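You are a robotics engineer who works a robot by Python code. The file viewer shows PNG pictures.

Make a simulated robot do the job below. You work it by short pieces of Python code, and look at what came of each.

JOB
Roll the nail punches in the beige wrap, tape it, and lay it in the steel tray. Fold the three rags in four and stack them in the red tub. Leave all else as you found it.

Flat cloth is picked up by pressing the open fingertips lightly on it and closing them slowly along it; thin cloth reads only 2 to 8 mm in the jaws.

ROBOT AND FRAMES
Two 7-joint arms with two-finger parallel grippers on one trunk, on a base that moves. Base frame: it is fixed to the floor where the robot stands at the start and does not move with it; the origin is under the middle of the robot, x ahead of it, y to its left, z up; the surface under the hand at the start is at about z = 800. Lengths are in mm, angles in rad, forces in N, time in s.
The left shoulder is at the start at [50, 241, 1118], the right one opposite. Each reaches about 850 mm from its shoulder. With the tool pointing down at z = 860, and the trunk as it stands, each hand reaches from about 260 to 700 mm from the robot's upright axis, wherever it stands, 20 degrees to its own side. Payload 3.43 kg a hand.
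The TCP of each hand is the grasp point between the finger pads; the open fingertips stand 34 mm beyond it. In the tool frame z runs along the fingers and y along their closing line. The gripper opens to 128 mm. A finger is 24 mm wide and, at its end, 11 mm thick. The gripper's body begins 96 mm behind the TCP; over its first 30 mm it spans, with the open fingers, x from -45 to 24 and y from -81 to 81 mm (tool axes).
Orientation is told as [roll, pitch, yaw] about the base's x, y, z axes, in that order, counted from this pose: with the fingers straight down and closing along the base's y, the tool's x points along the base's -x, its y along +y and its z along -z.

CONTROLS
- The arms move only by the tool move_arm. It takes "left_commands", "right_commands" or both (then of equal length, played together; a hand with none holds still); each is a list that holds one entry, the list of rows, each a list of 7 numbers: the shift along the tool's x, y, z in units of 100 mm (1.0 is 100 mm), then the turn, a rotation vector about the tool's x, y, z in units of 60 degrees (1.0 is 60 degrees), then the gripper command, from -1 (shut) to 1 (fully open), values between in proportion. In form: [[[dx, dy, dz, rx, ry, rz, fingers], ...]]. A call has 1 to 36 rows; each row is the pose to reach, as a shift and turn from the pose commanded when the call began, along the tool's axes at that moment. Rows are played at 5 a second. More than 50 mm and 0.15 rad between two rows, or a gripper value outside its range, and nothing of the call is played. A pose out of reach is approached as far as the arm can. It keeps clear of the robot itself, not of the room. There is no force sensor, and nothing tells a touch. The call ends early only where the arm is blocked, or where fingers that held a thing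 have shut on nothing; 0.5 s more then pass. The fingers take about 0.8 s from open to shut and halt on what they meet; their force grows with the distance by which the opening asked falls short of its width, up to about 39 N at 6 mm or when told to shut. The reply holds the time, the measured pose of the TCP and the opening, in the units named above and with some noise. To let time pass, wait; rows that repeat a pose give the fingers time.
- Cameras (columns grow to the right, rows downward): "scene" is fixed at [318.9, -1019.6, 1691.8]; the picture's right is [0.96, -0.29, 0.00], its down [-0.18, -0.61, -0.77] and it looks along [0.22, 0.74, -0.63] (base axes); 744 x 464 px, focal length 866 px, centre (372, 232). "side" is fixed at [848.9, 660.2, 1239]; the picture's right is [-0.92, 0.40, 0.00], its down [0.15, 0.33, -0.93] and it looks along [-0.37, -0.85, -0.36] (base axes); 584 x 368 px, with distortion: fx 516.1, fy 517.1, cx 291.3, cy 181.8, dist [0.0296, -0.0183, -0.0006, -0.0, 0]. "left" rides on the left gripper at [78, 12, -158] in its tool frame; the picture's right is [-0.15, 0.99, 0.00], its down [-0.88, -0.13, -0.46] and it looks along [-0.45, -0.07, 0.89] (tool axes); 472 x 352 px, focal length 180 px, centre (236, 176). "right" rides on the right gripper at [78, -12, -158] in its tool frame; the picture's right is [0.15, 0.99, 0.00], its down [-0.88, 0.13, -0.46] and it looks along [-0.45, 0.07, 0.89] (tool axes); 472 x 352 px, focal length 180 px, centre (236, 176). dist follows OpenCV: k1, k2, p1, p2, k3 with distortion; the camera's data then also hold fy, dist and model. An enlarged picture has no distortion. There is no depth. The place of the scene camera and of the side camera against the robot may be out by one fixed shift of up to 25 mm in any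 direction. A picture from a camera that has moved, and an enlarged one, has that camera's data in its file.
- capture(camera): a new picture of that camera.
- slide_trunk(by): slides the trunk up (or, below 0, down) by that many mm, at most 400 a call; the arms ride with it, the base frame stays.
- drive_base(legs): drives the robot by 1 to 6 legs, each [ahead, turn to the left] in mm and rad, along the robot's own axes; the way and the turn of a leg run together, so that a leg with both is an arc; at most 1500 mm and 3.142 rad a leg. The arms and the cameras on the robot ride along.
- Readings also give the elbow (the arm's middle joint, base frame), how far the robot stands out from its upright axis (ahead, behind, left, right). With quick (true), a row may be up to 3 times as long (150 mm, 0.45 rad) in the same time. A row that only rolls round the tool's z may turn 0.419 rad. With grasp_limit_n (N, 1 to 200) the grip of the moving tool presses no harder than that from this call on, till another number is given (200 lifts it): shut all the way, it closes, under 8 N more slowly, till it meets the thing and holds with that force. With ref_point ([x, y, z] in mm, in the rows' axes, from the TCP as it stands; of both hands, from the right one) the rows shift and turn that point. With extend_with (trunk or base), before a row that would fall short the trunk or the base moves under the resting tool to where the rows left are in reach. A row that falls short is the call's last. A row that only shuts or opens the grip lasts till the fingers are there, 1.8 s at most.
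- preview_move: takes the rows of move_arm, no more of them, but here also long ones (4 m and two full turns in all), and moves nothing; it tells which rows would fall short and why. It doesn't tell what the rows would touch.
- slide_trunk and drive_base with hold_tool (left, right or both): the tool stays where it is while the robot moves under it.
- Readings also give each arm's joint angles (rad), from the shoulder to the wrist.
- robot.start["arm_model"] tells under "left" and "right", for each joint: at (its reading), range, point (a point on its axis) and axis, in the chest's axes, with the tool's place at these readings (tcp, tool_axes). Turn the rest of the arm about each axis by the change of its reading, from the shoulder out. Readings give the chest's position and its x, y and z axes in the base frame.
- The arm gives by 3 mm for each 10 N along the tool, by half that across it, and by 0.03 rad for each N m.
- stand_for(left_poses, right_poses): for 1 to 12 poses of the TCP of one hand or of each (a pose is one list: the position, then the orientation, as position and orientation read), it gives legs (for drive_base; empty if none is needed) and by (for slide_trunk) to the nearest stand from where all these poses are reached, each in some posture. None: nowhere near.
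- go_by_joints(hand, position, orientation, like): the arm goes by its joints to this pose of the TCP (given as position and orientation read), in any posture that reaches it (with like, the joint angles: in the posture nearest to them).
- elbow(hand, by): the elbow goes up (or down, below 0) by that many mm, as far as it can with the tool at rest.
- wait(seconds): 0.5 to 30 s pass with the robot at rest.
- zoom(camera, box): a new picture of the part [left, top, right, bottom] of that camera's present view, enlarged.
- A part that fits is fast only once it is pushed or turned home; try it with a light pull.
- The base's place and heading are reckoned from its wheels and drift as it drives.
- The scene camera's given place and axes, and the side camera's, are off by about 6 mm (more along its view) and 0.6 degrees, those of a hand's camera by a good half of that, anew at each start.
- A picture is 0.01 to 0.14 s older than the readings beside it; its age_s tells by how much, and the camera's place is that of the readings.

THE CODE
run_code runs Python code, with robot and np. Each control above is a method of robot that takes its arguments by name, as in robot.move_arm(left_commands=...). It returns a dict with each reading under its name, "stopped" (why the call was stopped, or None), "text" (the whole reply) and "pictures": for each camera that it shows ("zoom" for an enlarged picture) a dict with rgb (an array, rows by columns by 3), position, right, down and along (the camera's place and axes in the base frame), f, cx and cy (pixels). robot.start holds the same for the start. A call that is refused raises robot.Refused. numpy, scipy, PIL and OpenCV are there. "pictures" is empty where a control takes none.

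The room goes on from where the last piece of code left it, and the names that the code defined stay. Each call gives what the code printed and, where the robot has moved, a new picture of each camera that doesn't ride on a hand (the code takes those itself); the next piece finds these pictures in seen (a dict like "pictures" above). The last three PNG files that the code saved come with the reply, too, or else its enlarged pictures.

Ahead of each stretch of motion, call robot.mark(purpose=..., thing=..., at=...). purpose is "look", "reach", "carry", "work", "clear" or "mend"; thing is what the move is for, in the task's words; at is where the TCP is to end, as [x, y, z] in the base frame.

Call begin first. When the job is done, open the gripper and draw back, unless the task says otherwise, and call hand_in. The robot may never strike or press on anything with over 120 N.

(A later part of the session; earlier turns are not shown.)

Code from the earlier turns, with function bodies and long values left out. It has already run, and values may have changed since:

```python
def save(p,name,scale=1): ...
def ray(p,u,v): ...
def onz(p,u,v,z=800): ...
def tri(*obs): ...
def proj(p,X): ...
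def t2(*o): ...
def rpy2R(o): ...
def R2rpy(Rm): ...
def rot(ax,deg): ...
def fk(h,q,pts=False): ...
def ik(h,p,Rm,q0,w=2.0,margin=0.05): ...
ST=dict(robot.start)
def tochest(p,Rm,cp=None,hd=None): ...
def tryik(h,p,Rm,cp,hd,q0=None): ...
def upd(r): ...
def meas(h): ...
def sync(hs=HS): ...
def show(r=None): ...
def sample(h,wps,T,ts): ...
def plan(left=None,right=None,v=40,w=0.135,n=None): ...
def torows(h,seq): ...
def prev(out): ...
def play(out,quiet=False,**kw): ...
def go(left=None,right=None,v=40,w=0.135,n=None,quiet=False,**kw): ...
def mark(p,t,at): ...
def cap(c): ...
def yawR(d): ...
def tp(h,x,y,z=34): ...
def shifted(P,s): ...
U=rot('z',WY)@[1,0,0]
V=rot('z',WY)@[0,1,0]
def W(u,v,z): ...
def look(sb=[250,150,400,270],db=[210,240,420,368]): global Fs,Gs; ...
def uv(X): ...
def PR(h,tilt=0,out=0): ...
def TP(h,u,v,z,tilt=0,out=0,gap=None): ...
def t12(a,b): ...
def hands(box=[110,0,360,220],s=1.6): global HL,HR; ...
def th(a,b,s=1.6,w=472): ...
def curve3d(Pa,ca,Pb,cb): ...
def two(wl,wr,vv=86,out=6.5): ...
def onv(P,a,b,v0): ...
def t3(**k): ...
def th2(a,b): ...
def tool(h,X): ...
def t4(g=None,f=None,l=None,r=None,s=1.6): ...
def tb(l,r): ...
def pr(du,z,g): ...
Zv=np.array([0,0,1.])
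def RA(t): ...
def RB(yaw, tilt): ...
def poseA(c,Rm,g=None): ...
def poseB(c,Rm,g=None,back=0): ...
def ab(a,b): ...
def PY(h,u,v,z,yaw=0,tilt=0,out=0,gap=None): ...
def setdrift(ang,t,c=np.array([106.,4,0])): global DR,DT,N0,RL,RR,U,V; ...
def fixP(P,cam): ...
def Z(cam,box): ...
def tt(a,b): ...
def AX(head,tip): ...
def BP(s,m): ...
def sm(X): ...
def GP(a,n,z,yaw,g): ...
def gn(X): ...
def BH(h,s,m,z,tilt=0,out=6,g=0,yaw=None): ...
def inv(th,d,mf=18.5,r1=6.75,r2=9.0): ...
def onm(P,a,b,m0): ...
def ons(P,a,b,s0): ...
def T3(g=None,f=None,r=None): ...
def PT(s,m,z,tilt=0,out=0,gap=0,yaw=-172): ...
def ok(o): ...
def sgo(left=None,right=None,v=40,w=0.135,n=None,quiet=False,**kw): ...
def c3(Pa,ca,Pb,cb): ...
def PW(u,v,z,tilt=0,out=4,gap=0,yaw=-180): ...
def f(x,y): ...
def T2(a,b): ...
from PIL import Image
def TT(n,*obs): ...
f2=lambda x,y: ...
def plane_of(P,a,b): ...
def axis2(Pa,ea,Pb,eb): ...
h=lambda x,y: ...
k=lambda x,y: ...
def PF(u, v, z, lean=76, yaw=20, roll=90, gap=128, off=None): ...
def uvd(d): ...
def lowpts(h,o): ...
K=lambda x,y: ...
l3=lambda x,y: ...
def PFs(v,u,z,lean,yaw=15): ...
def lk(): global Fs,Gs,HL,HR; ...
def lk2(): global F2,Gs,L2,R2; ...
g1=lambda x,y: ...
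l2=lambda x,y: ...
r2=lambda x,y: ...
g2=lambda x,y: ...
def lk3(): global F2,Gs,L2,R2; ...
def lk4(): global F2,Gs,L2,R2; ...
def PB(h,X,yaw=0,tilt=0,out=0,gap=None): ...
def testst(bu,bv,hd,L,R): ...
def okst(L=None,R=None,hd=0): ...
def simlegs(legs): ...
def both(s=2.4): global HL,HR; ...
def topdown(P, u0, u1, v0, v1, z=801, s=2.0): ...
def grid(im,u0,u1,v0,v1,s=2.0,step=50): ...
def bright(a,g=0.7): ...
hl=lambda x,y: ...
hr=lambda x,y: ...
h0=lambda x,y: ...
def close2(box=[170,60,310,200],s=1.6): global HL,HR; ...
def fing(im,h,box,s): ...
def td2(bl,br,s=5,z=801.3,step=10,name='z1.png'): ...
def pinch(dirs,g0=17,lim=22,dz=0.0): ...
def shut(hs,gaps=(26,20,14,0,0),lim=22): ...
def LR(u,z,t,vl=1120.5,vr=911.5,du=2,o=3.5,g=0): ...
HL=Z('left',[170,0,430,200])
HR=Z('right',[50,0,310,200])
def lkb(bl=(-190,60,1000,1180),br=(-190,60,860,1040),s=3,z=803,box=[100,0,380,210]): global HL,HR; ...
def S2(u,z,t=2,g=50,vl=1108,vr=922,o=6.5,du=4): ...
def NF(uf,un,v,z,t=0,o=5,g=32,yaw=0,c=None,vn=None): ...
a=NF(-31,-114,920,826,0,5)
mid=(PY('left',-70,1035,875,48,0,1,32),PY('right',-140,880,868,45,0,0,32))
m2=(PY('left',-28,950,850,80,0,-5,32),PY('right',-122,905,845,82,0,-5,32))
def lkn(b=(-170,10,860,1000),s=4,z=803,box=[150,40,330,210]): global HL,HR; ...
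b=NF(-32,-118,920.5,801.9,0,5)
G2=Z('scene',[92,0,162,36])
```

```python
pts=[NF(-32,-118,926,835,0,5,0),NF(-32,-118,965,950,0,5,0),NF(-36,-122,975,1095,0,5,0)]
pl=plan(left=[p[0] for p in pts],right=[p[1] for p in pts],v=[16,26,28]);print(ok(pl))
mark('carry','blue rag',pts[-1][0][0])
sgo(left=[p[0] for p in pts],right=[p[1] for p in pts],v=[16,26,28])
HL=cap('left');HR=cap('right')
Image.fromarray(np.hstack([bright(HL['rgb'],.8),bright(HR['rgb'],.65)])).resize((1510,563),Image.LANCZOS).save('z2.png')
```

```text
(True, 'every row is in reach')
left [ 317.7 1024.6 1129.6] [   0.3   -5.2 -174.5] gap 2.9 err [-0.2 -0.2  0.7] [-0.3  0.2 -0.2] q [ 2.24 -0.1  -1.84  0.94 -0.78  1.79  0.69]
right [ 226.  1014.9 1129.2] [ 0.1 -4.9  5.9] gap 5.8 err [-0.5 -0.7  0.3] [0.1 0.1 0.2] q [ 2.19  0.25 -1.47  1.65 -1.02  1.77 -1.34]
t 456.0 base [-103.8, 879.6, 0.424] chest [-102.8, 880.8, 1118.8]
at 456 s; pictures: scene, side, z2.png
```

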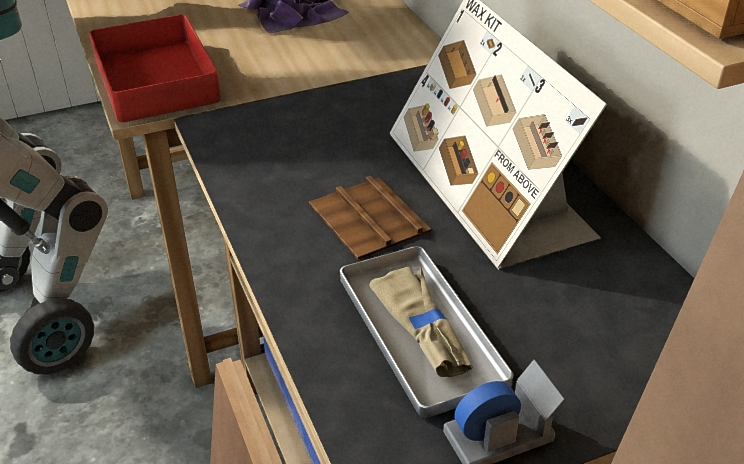

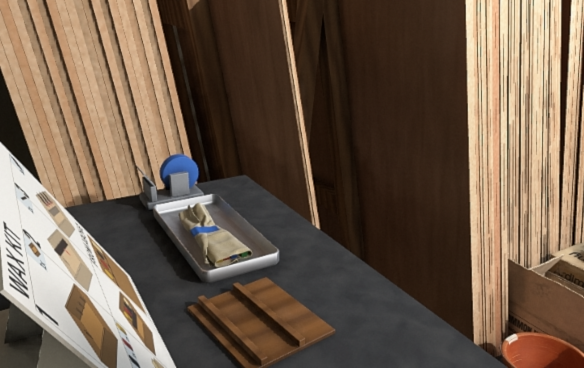

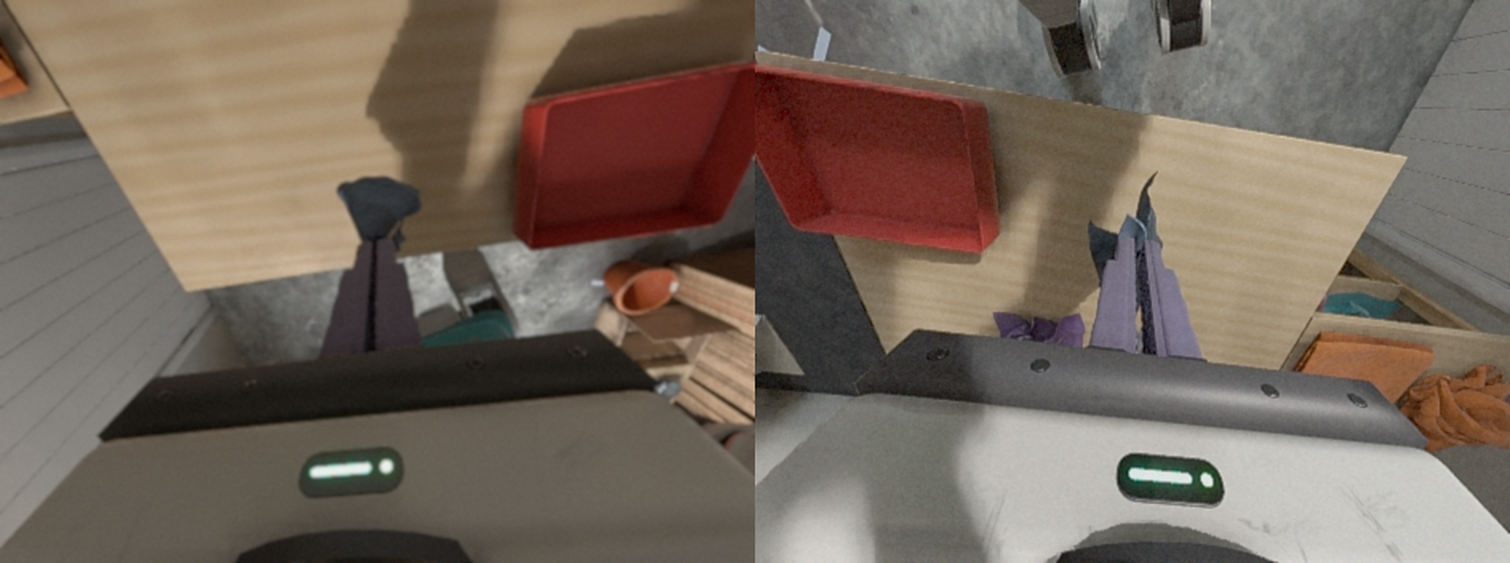

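```python
def pair(bl,br=None,name='z2.png'):
    global HL,HR
    HL=Z('left',bl);HR=Z('right',br or bl)
    Image.fromarray(np.hstack([bright(HL['rgb'],.75),bright(HR['rgb'],.65)])).resize((1510,563),Image.LANCZOS).save(name)
pair([185,95,295,180])
```

```text
at 458 s; pictures: z2.png
```

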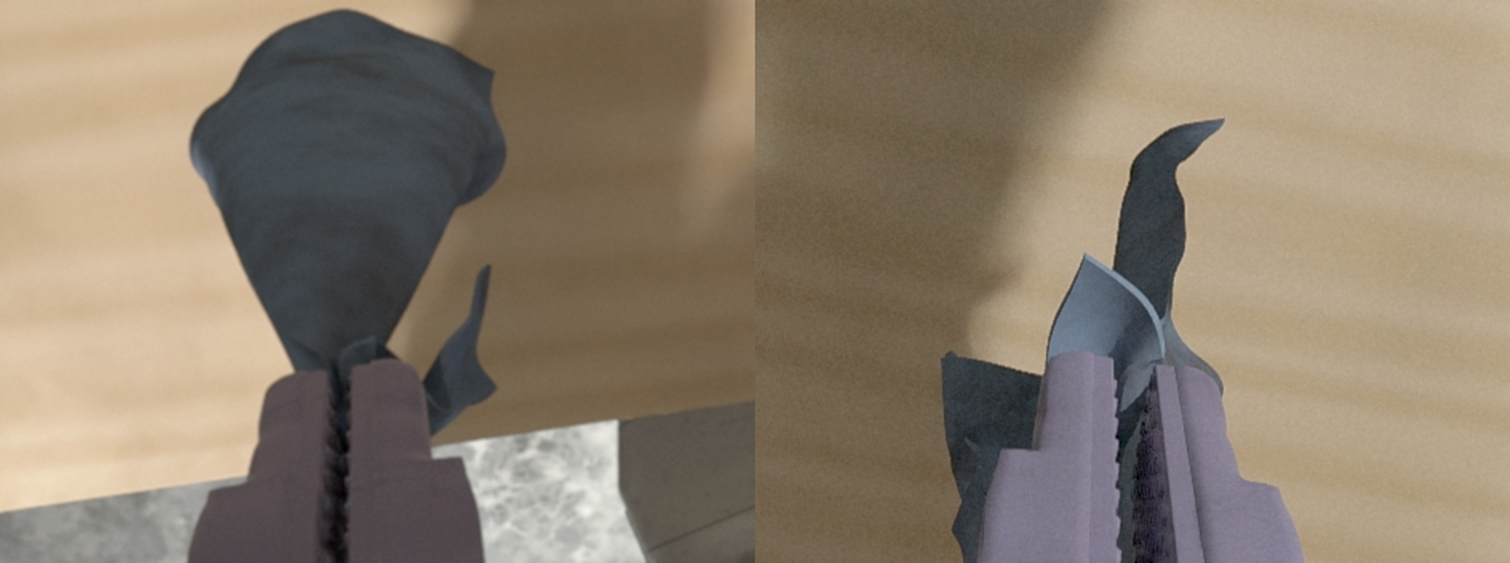

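```python
mark('carry','blue rag',W(-100,620,1129))
r=robot.drive_base(legs=[[0,-0.94]]);upd(r);print(r['stopped']);sync();show(r)
print([uv(tp(h,0,0)).round() for h in ('left','right')])
HL=cap('left');HR=cap('right')
Image.fromarray(np.hstack([bright(HL['rgb'],.8),bright(HR['rgb'],.65)])).resize((1510,563),Image.LANCZOS).save('z2.png')
G2=Z('scene',[70,0,270,125]);save(G2,'z1.png',1.5)
```

```text
None
left [ 255.6  618.  1129. ] [  0.2  -4.8 130.5] gap 2.9 err [0. 0. 0.] [0. 0. 0.] q [ 2.25 -0.09 -1.84  0.96 -0.78  1.78  0.69]
right [ 195.8  687.6 1128.6] [ -0.1  -5.1 -49.5] gap 5.4 err [0. 0. 0.] [0. 0. 0.] q [ 2.19  0.25 -1.47  1.65 -1.03  1.78 -1.33]
t 460.9 base [-102.7, 877.5, -0.535] chest [-102.8, 881.0, 1118.8]
[array([-137.,  579., 1095.]), array([-187.,  649., 1095.])]
at 462 s; pictures: scene, side, z2.png, z1.png
```

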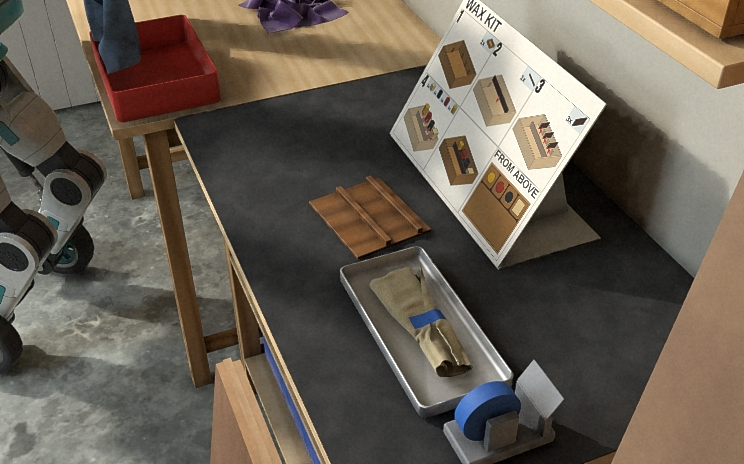

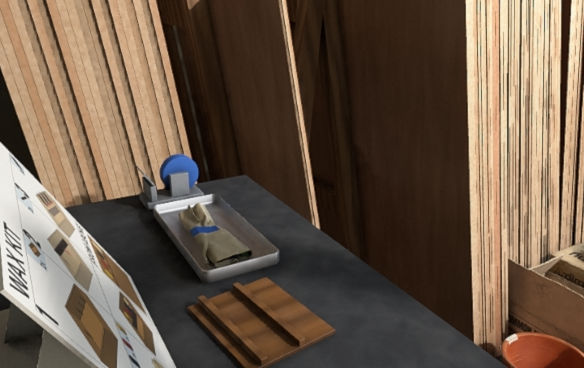

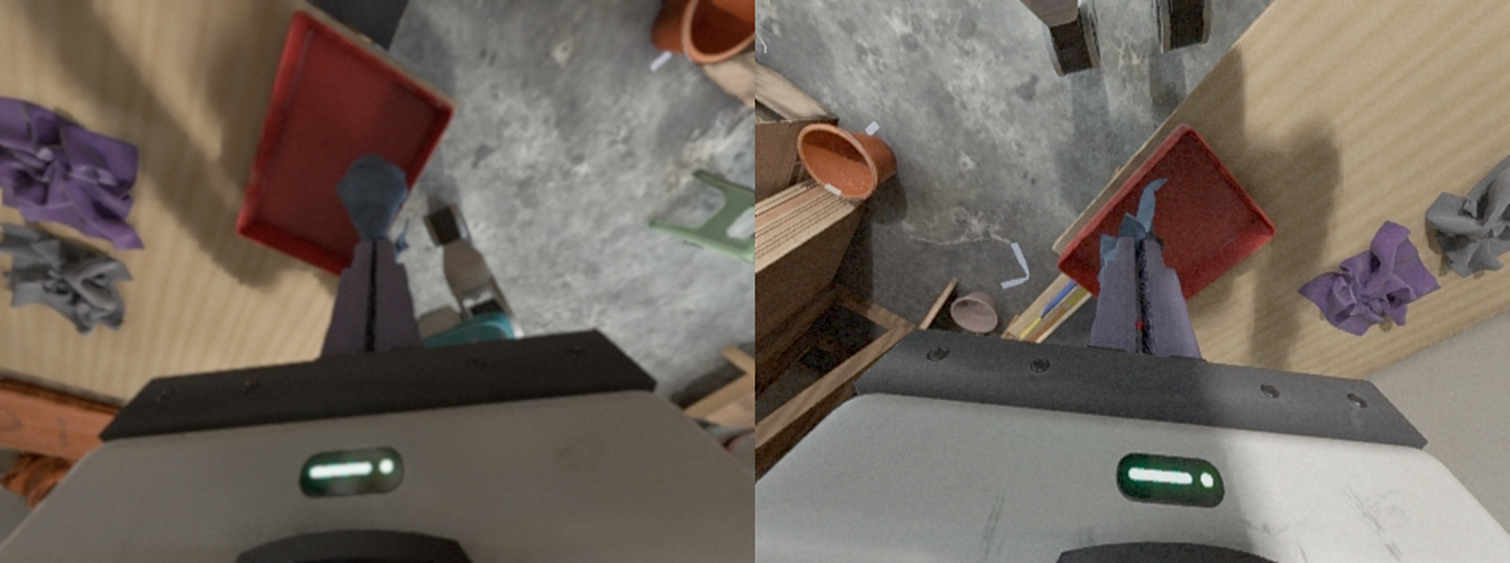

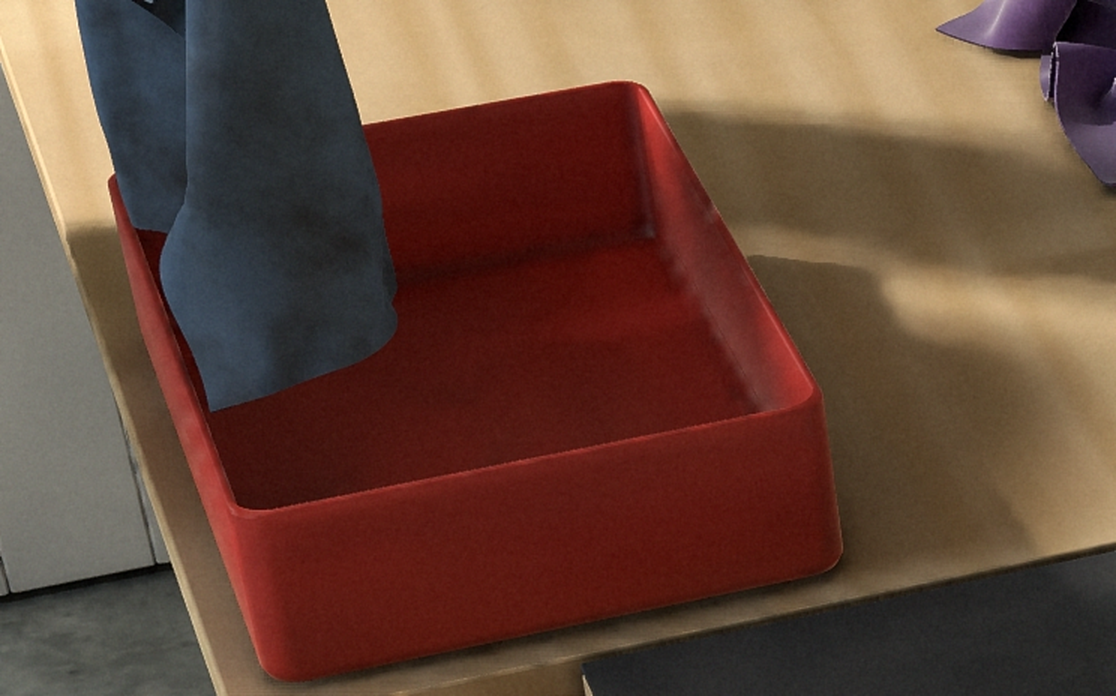

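```python
A1=Z('left',[130,0,310,170]);A2=Z('right',[170,60,350,200])
Image.fromarray(np.hstack([bright(A1['rgb'],.75),bright(A2['rgb'],.65)])).resize((1888,704),Image.LANCZOS).save('z2.png')
b=(-210,70,430,790)
Image.fromarray(np.hstack([grid(bright(topdown(P,*b,z=863.5,s=2)),*b,s=2) for P in (A1,A2)])).save('z1.png')
G0=Z('scene',[70,0,270,125]);Image.fromarray(grid(bright(topdown(G0,*b,z=863.5,s=2)),*b,s=2)).save('z3.png')
```

```text
at 464 s; pictures: z2.png, z1.png, z3.png
```

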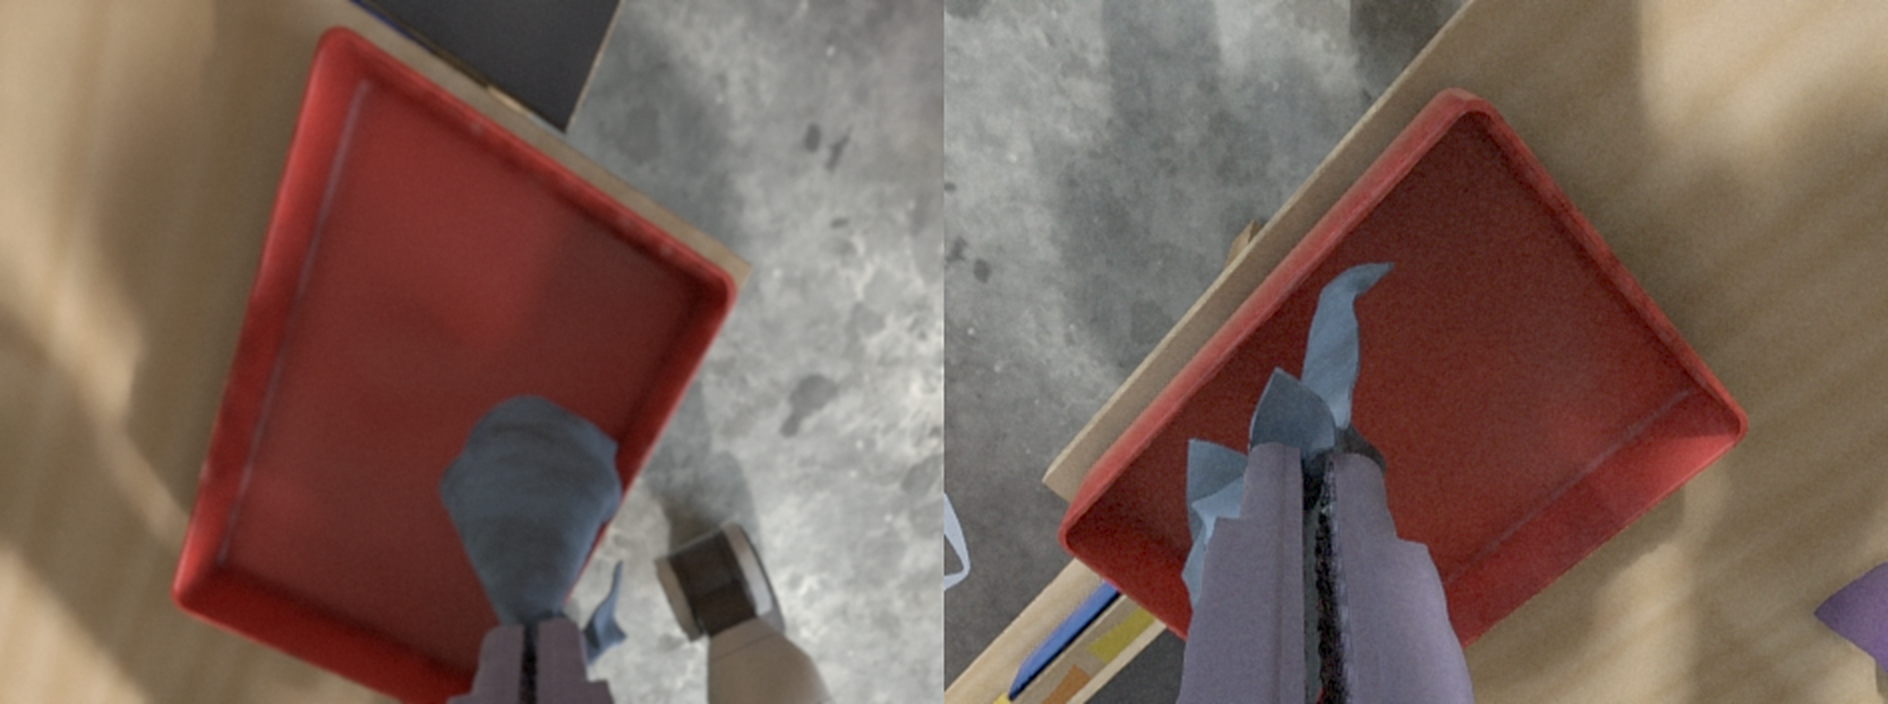

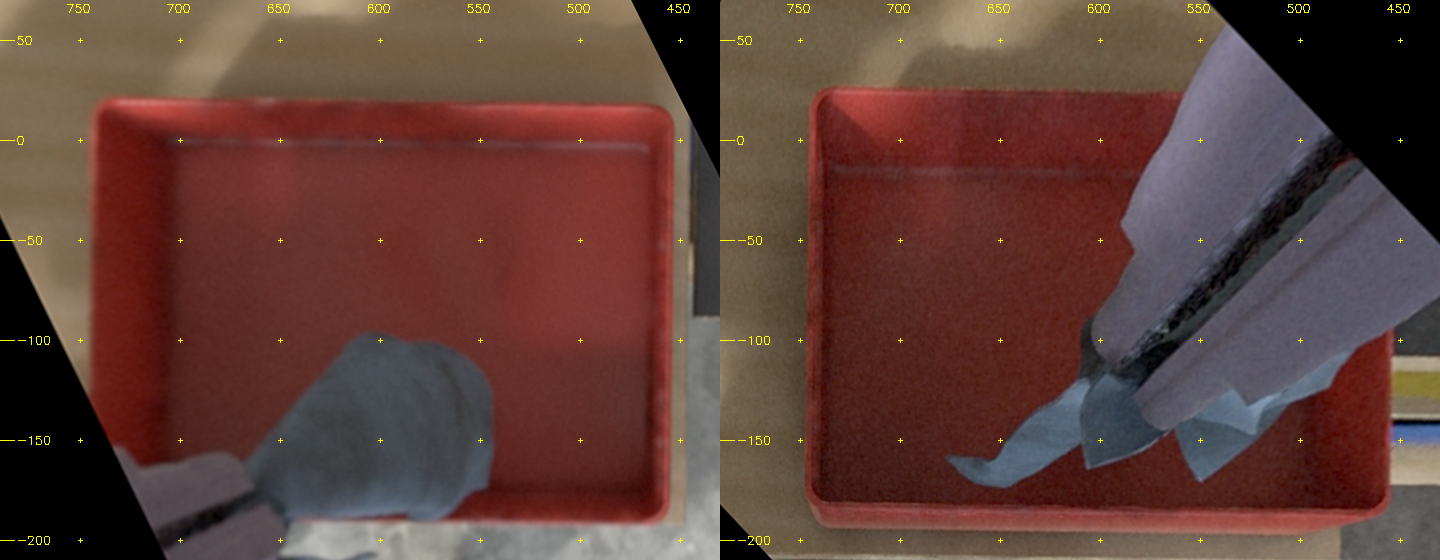

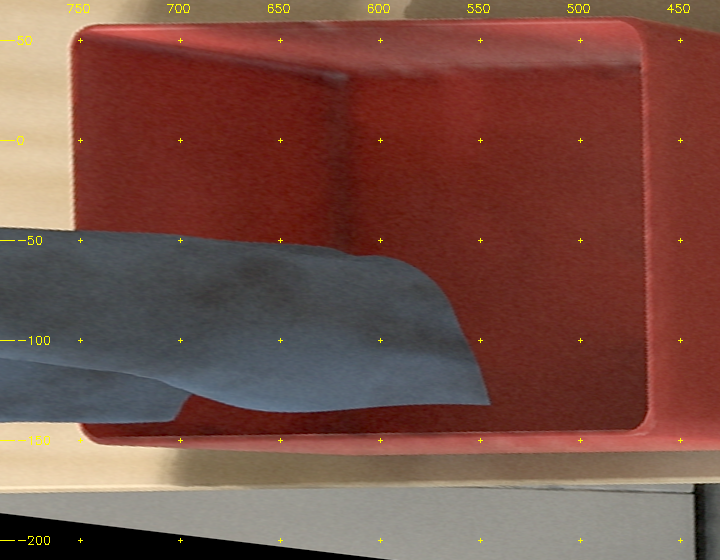

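```python
SD=dict(a=-1.4,t=(-37.5,-9.5))
def ZS(box):
    P=Z('scene',box);A=rot(Zv,SD['a']);c=W(-45.5,609,0);t=SD['t'][0]*U+SD['t'][1]*V
    P['position']=A@(P['position']-c)+c+t
    for k in ('right','down','along'): P[k]=A@P[k]
    return P
def PP(u,v,z,psi=0,t=0,sep=86,o=5,g=0):
    c,s=np.cos(np.radians(psi))*sep/2,np.sin(np.radians(psi))*sep/2
    return PY('left',u+c,v+s,z,90+psi,t,-o,g),PY('right',u-c,v-s,z,90+psi,t,-o,g)
def two(pts,**kw): return sgo(left=[p[0] for p in pts],right=[p[1] for p in pts],**kw)
def two_ok(pts,**kw):
    o=plan(left=[p[0] for p in pts],right=[p[1] for p in pts],**kw);return len(o['left']),ok(o)
a,b=uv(tp('left',0,0)),uv(tp('right',0,0));print((a+b)/2,np.degrees(np.arctan2(*(a-b)[1::-1])),np.linalg.norm(a-b))
pts=[PP(-135,640,1095,-37),PP(-104,672,1090,-18),PP(-81,694,1070,0),PP(-81,692,1018),PP(-81,637,986),PP(-81,577,941),PP(-81,517,896)]
print(two_ok(pts,v=[25,25,22,18,20,20,18],w=0.11))
print(two_ok(pts+[PP(-81,560,880,0,-10),PP(-81,625,816,0,-20)],v=45))
```

```text
[-162.    613.95 1094.9 ] -55.08987765806202 85.97121611330155
(25, (True, 'every row is in reach'))
(22, (True, 'every row is in reach'))
at 464 s; pictures: scene, side
```

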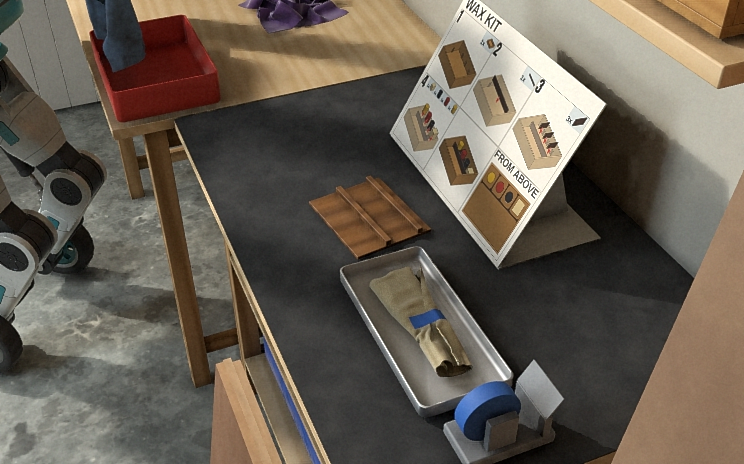

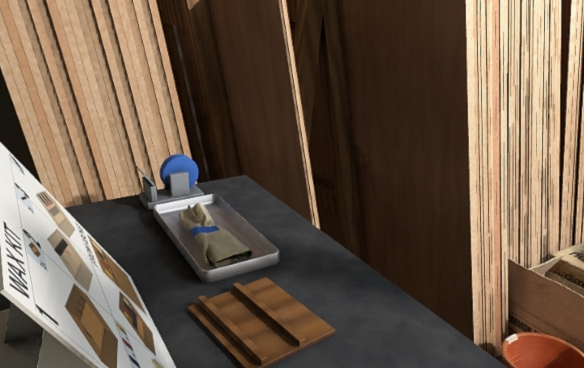

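```python
mark('carry','blue rag',PP(-81,692,1040)[0][0])
two([PP(-135,640,1095,-37),PP(-104,672,1090,-18),PP(-81,692,1070,0),PP(-81,692,1040)],v=[25,25,20,14],w=0.11)
def lkt(z=806,box=[110,0,370,215],b=(-200,30,450,750)):
    global G2
    pair(box);G2=ZS([70,0,270,125]);save(dict(rgb=bright(G2['rgb'],.8)),'z3.png',1.5)
    Image.fromarray(np.hstack([fing(grid(bright(topdown(P,*b,z=z,s=2.4)),*b,s=2.4),h,b,2.4) for h,P in (('left',HL),('right',HR))])).save('z1.png')
lkt(830)
```

```text
left [ 344.6  742.8 1073.2] [   0.    -5.2 -174.4] gap 2.9 err [ 0.4 -0.2 -0.7] [-0.   0.2 -0.1] q [ 2.34  0.39 -2.1   1.48 -0.76  1.51  1.5 ]
right [ 252.9  733.2 1073.7] [ 0.1 -5.   5.6] gap 5.4 err [ 0.1 -0.6 -0.2] [ 0.1  0.  -0.1] q [ 1.97  0.09 -1.41  1.55 -1.24  1.71 -2.26]
t 466.4 base [-102.7, 877.5, -0.535] chest [-102.8, 880.8, 1118.4]
at 467 s; pictures: scene, side, z2.png, z3.png, z1.png
```

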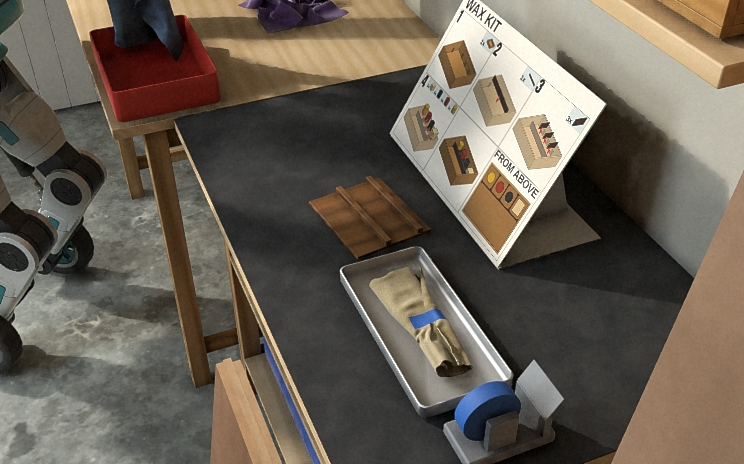

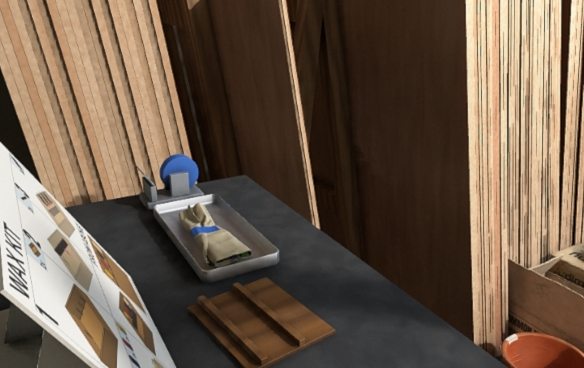

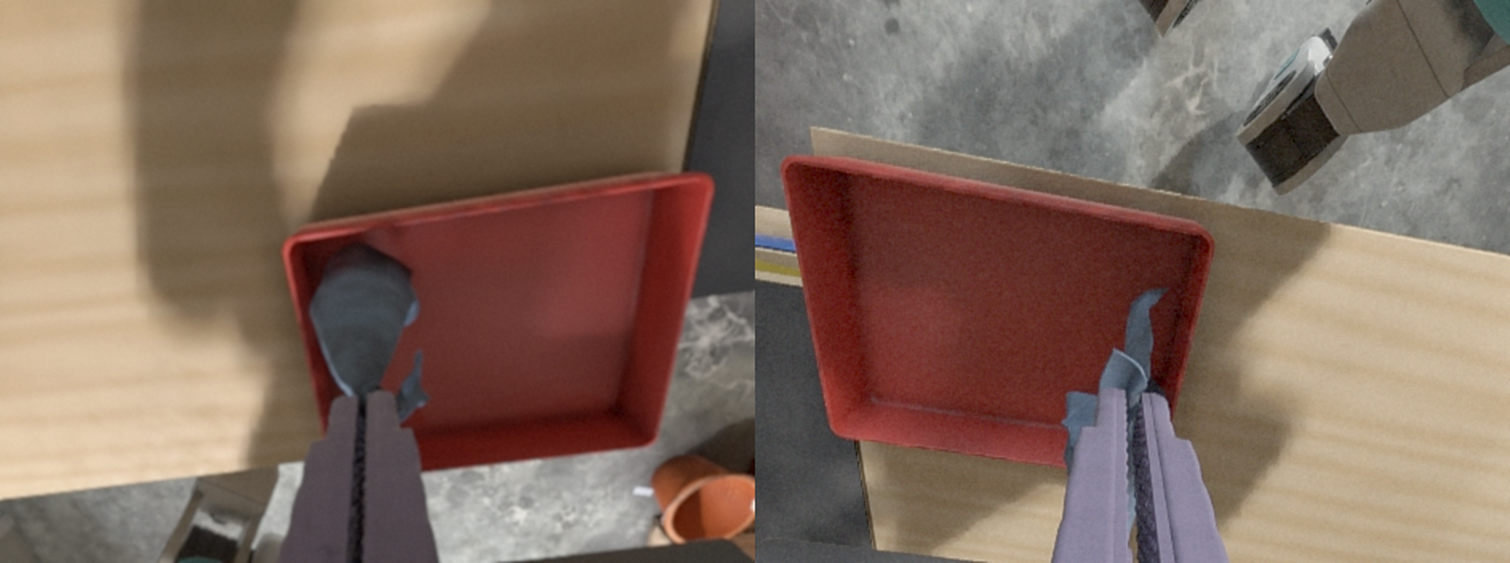

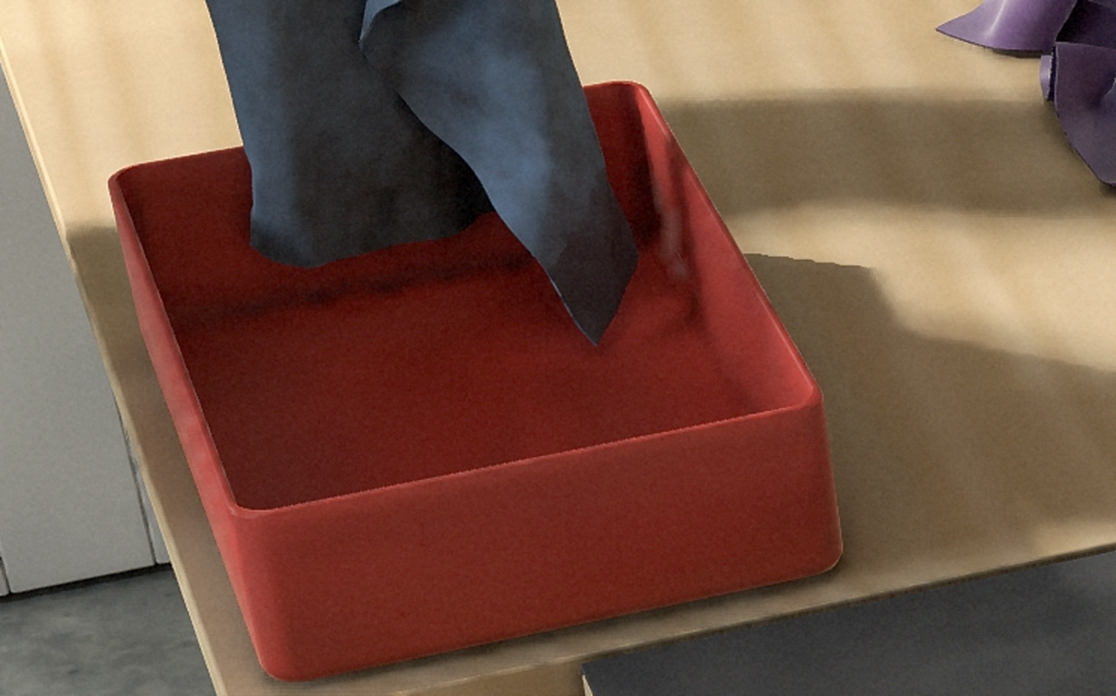

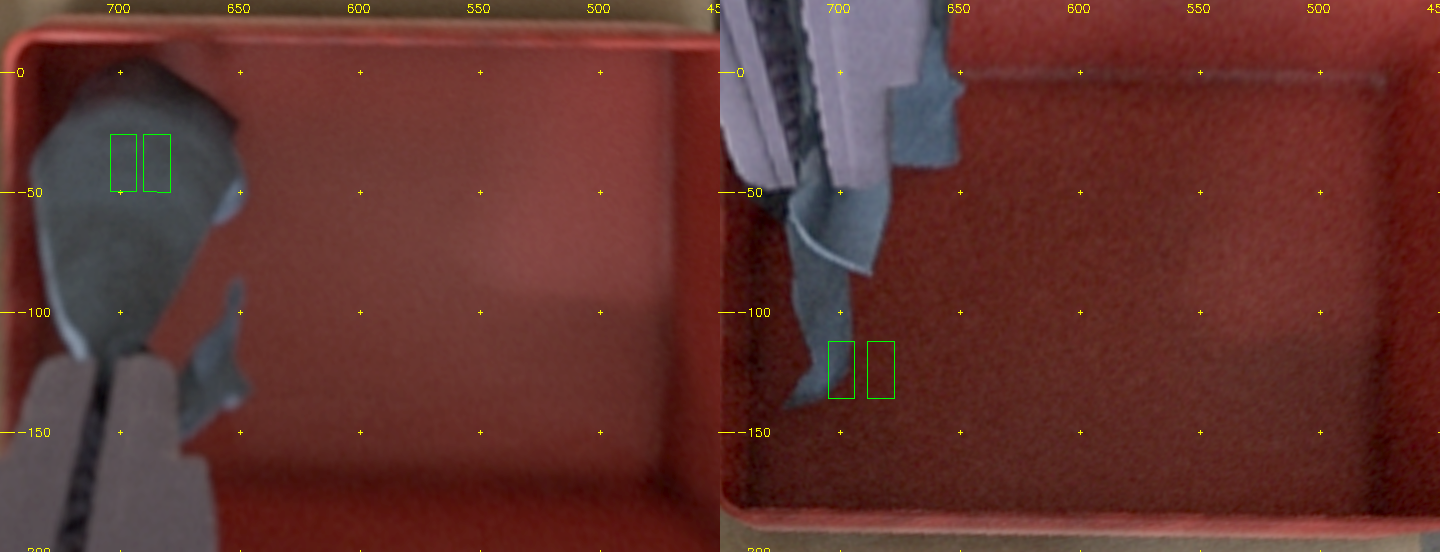

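```python
pts=[PP(-84,694,1018),PP(-84,640,988),PP(-84,570,935,0,-5),PP(-84,484,880,0,-10)]
print(two_ok(pts,v=[14,20,20,18]))
mark('work','blue rag',pts[-1][0][0])
two(pts,v=[14,20,20,18])
lkt(806,box=[90,0,390,215])
```

```text
(17, (False, "left hand would fall short: row 14, 15, 16, 17 (row 14: the arm would meet the robot's body; short by 6.0 mm and 0.0 rad; no clear posture reaches the last pose from here; it does with the tool turned by [-0.332, -0.401, -0.035] rad about the base axes; with e"))
Traceback (most recent call last):
  File "code285", line 4, in <module>
    two(pts,v=[14,20,20,18])
    ~~~^^^^^^^^^^^^^^^^^^^^^
  File "code283", line 10, in two
    def two(pts,**kw): return sgo(left=[p[0] for p in pts],right=[p[1] for p in pts],**kw)
                              ~~~^^^^^^^^^^^^^^^^^^^^^^^^^^^^^^^^^^^^^^^^^^^^^^^^^^^^^^^^^
  File "code194", line 10, in sgo
    if not g: raise Exception('preview: '+t)
              ^^^^^^^^^^^^^^^^^^^^^^^^^^^^^^
Exception: preview: left hand would fall short: row 14, 15, 16, 17 (row 14: the arm would meet the robot's body; short by 6.0 mm and 0.0 rad; no clear posture reaches the last pose from here; it does with the tool turned by [-0.332, -0.401, -0.035] rad about the base axes; with e
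at 468 s; pictures: scene, side
```

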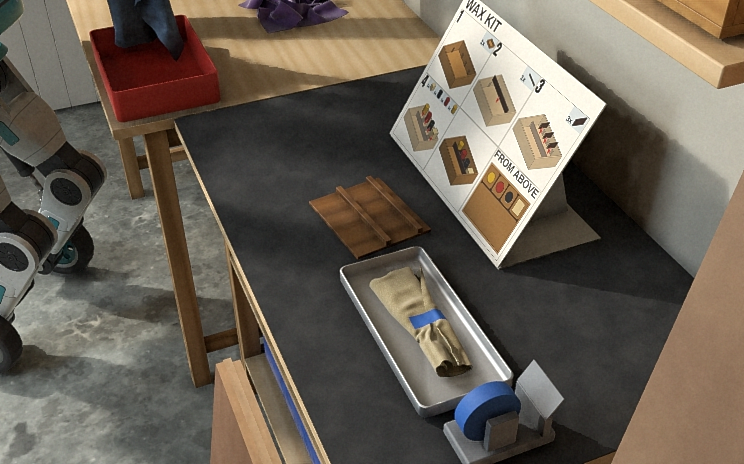

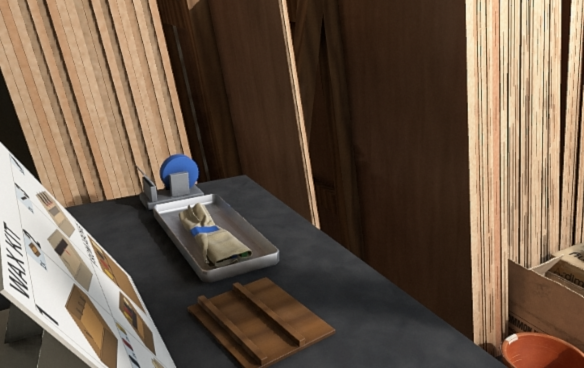

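```python
for t in (0,4,8):
    pts=[PP(-84,694,1018),PP(-84,640,988),PP(-84,570,935,0,t/2),PP(-84,484,880,0,t)]
    n,(g,tx)=two_ok(pts,v=[14,20,20,18]);print(t,g)
    if g: break
mark('work','blue rag',pts[-1][0][0])
two(pts,v=[14,20,20,18])
lkt(806,box=[90,0,390,215])
```

```text
0 False
4 True
left [360.9 537.8 913.7] [   3.9   -5.1 -174.7] gap 2.9 err [-0.9 -0.3 -0.1] [ 0.1  0.1 -0.1] q [ 1.78 -0.25 -2.11  0.54 -0.86  1.42  1.32]
right [270.4 528.1 914. ] [-3.9 -5.   6. ] gap 5.4 err [ 0.1 -0.8  0.2] [ 0.1  0.  -0.1] q [ 1.7   0.51 -1.64  1.64 -1.56  1.51 -2.65]
t 471.9 base [-102.7, 877.5, -0.535] chest [-102.9, 881.1, 1118.2]
at 472 s; pictures: scene, side, z2.png, z3.png, z1.png
```

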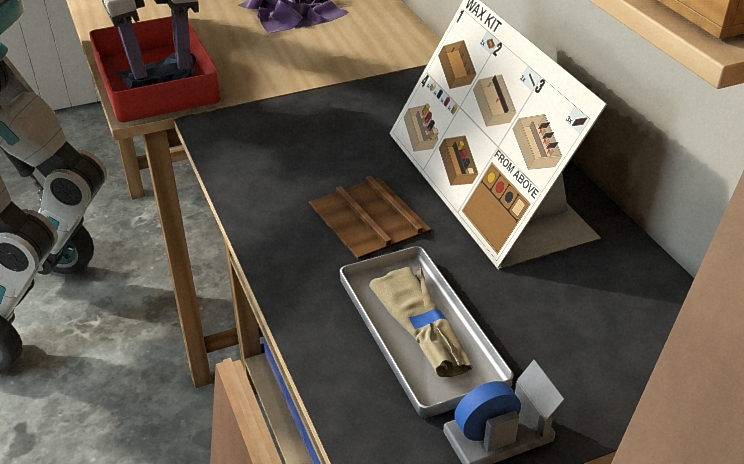

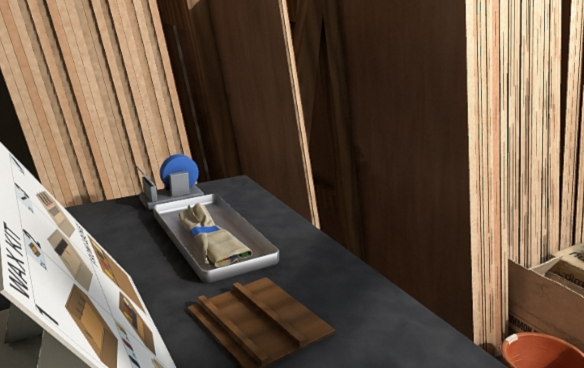

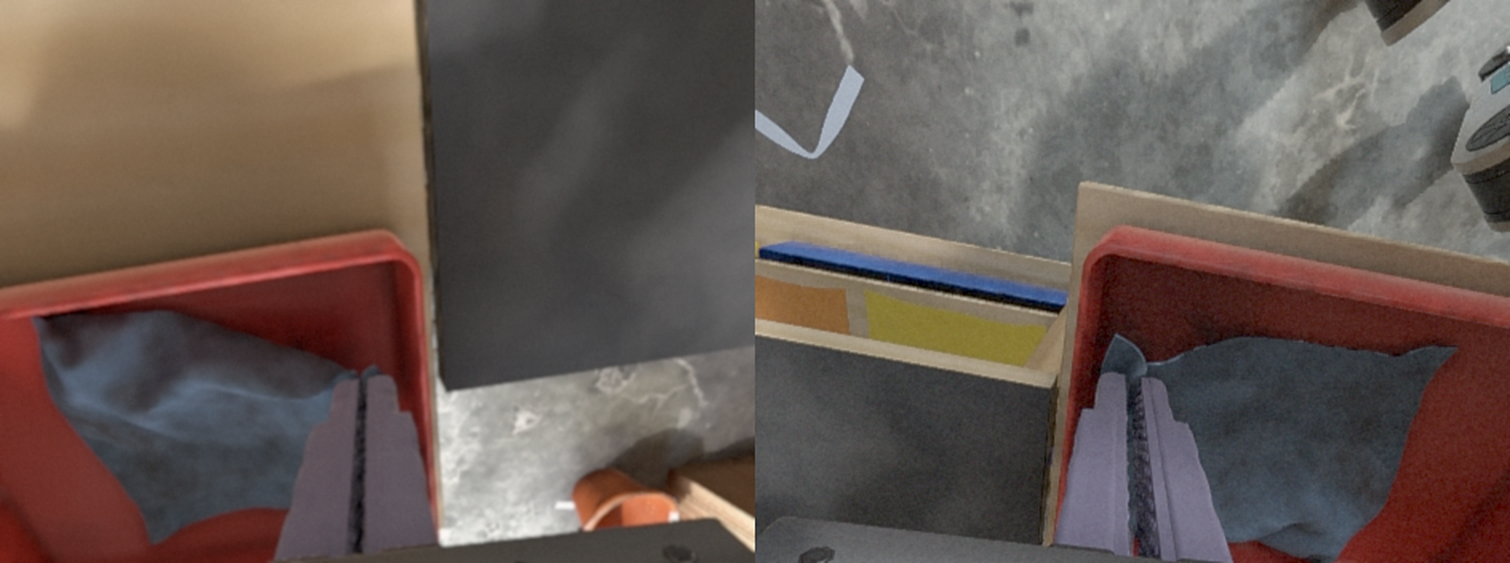

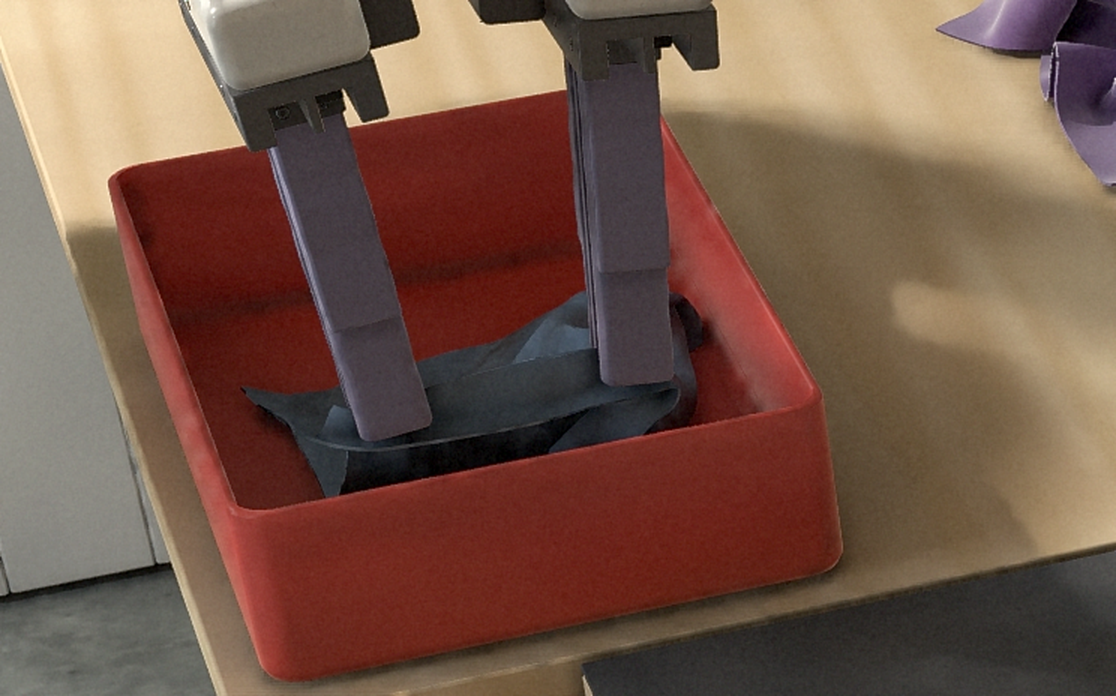

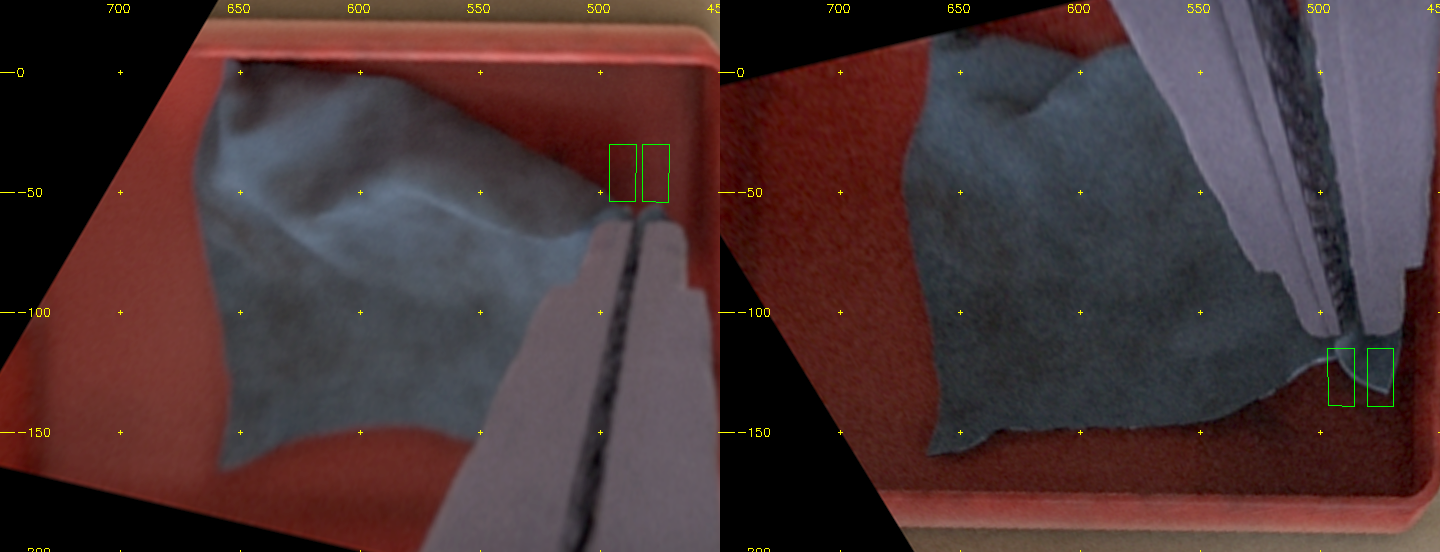

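```python
pts=[PP(-86,545,955,-4,2),PP(-110,585,1050,-16),PP(-160,585,1092,-31),PP(-208,576,1095,-44)]
print(two_ok(pts,v=[26,28,26,22],w=0.11))
mark('mend','blue rag',pts[-1][0][0])
two(pts,v=[26,28,26,22],w=0.11)
r=robot.drive_base(legs=[[0,0.765]]);upd(r);print(r['stopped']);sync();show(r)
a,b=uv(tp('left',0,0)),uv(tp('right',0,0));print((a+b)/2,np.degrees(np.arctan2(*(a-b)[1::-1])),np.linalg.norm(a-b))
pair([90,0,390,215])
```

```text
(14, (True, 'every row is in reach'))
left [ 219.3  582.3 1128.6] [  0.3  -5.  141.7] gap 2.9 err [-0.5  0.4 -0.3] [-0.2  0.2 -0. ] q [ 2.2  -0.23 -1.74  0.81 -0.84  1.82  0.94]
right [ 147.5  638.3 1128.7] [ -0.1  -5.1 -38.4] gap 5.4 err [-0.1 -0.5 -0.2] [-0.2 -0.  -0.1] q [ 2.22  0.48 -1.47  1.85 -0.98  1.77 -1.55]
t 475.7 base [-102.7, 877.5, -0.535] chest [-102.7, 880.9, 1118.9]
None
left [ 336.1  902.  1128.9] [  -0.2   -5.2 -172.6] gap 2.9 err [0. 0. 0.] [0. 0. 0.] q [ 2.2  -0.24 -1.74  0.79 -0.84  1.83  0.94]
right [ 245.7  890.3 1128.5] [-0.2 -5.   7.4] gap 5.4 err [0. 0. 0.] [0. 0. 0.] q [ 2.22  0.48 -1.47  1.85 -0.98  1.77 -1.55]
t 478.4 base [-104.1, 881.4, 0.263] chest [-102.8, 881.0, 1118.9]
[ -72.85  849.65 1094.8 ] 1.8172353478624057 85.14376078139843
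at 478 s; pictures: scene, side, z2.png
```

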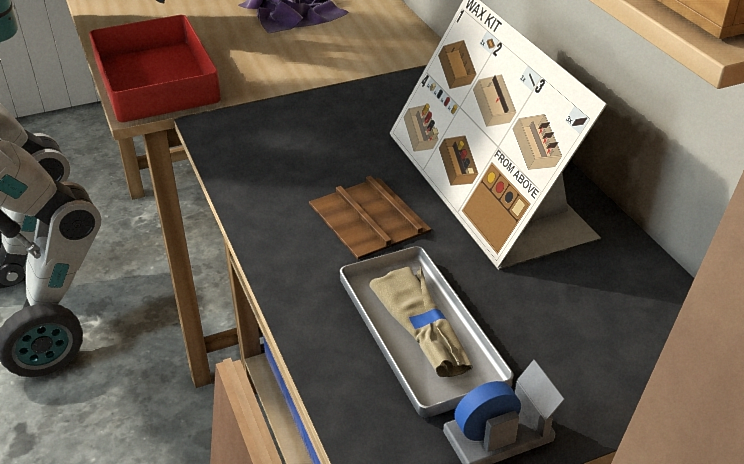

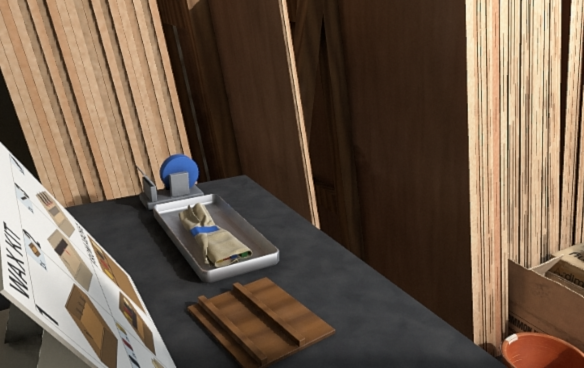

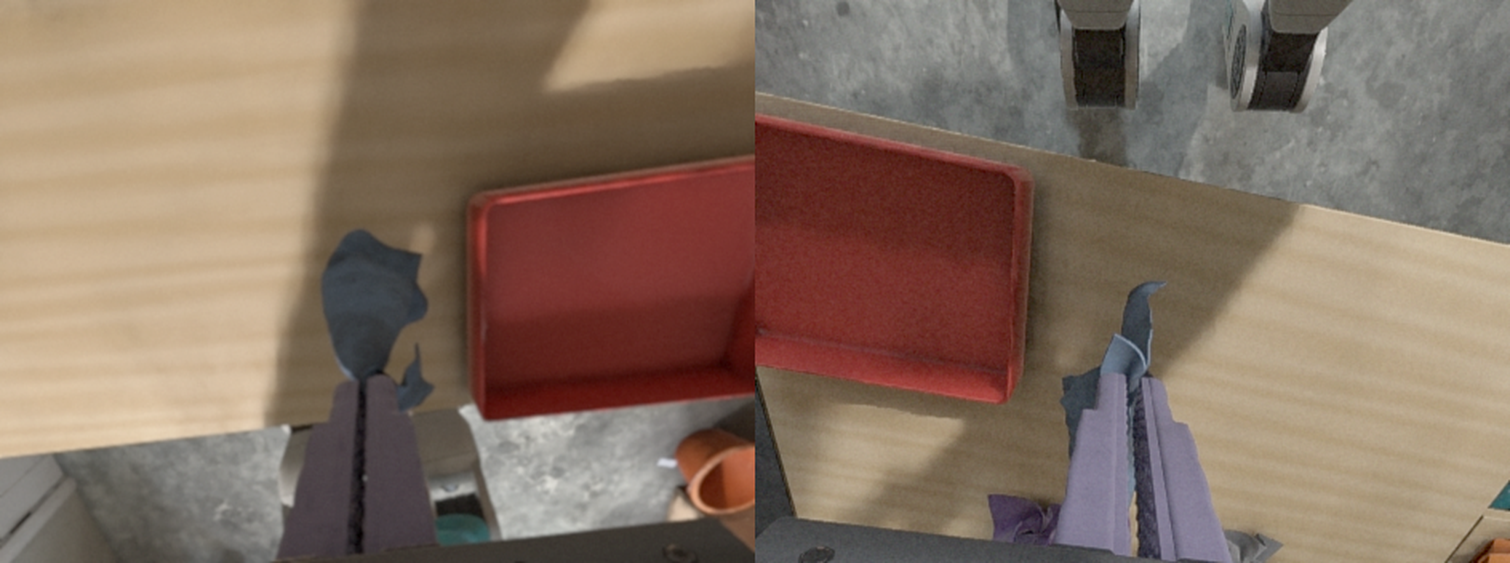

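```python
for ve in (1110,1090,1070,1050):
    pts=[PP(-80,825,1040,0),PP(-80,835,1008,0),PP(-80,900,972),PP(-80,980,900),PP(-80,ve-40,845),PP(-80,ve,822)]
    n,(g,tx)=two_ok(pts,v=[22,16,22,24,22,16]);print(ve,g)
    if g: break
mark('mend','blue rag',pts[-1][0][0])
two(pts,v=[22,16,22,24,22,16])
def lks(b=(-190,60,820,1140),z=803,box=[60,0,420,230],s=2.2):
    global G2
    pair(box)
    Image.fromarray(np.hstack([fing(grid(bright(topdown(P,*b,z=z,s=s)),*b,s=s),h,b,s) for h,P in (('left',HL),('right',HR))])).save('z1.png')
    G2=ZS([80,0,200,50]);save(dict(rgb=bright(G2['rgb'],.8)),'z3.png',1.3)
lks()
```

```text
1110 False
1090 True
left [ 305.7 1139.4  855.5] [-1.000e-01 -4.900e+00 -1.745e+02] gap 2.9 err [ 0.2  0.3 -0.4] [ 0.1 -0.1 -0.3] q [ 1.83  0.52 -2.01  1.65 -1.29  1.3   0.86]
right [ 214.1 1130.3  856.3] [-0.1 -5.2  5.9] gap 5.4 err [0.1 0.3 0.4] [-0.1 -0.2  0.2] q [ 1.73 -0.31 -1.82  1.34 -1.44  1.34 -1.37]
t 484.9 base [-104.1, 881.4, 0.263] chest [-102.8, 880.8, 1119.1]
at 485 s; pictures: scene, side, z2.png, z1.png, z3.png
```

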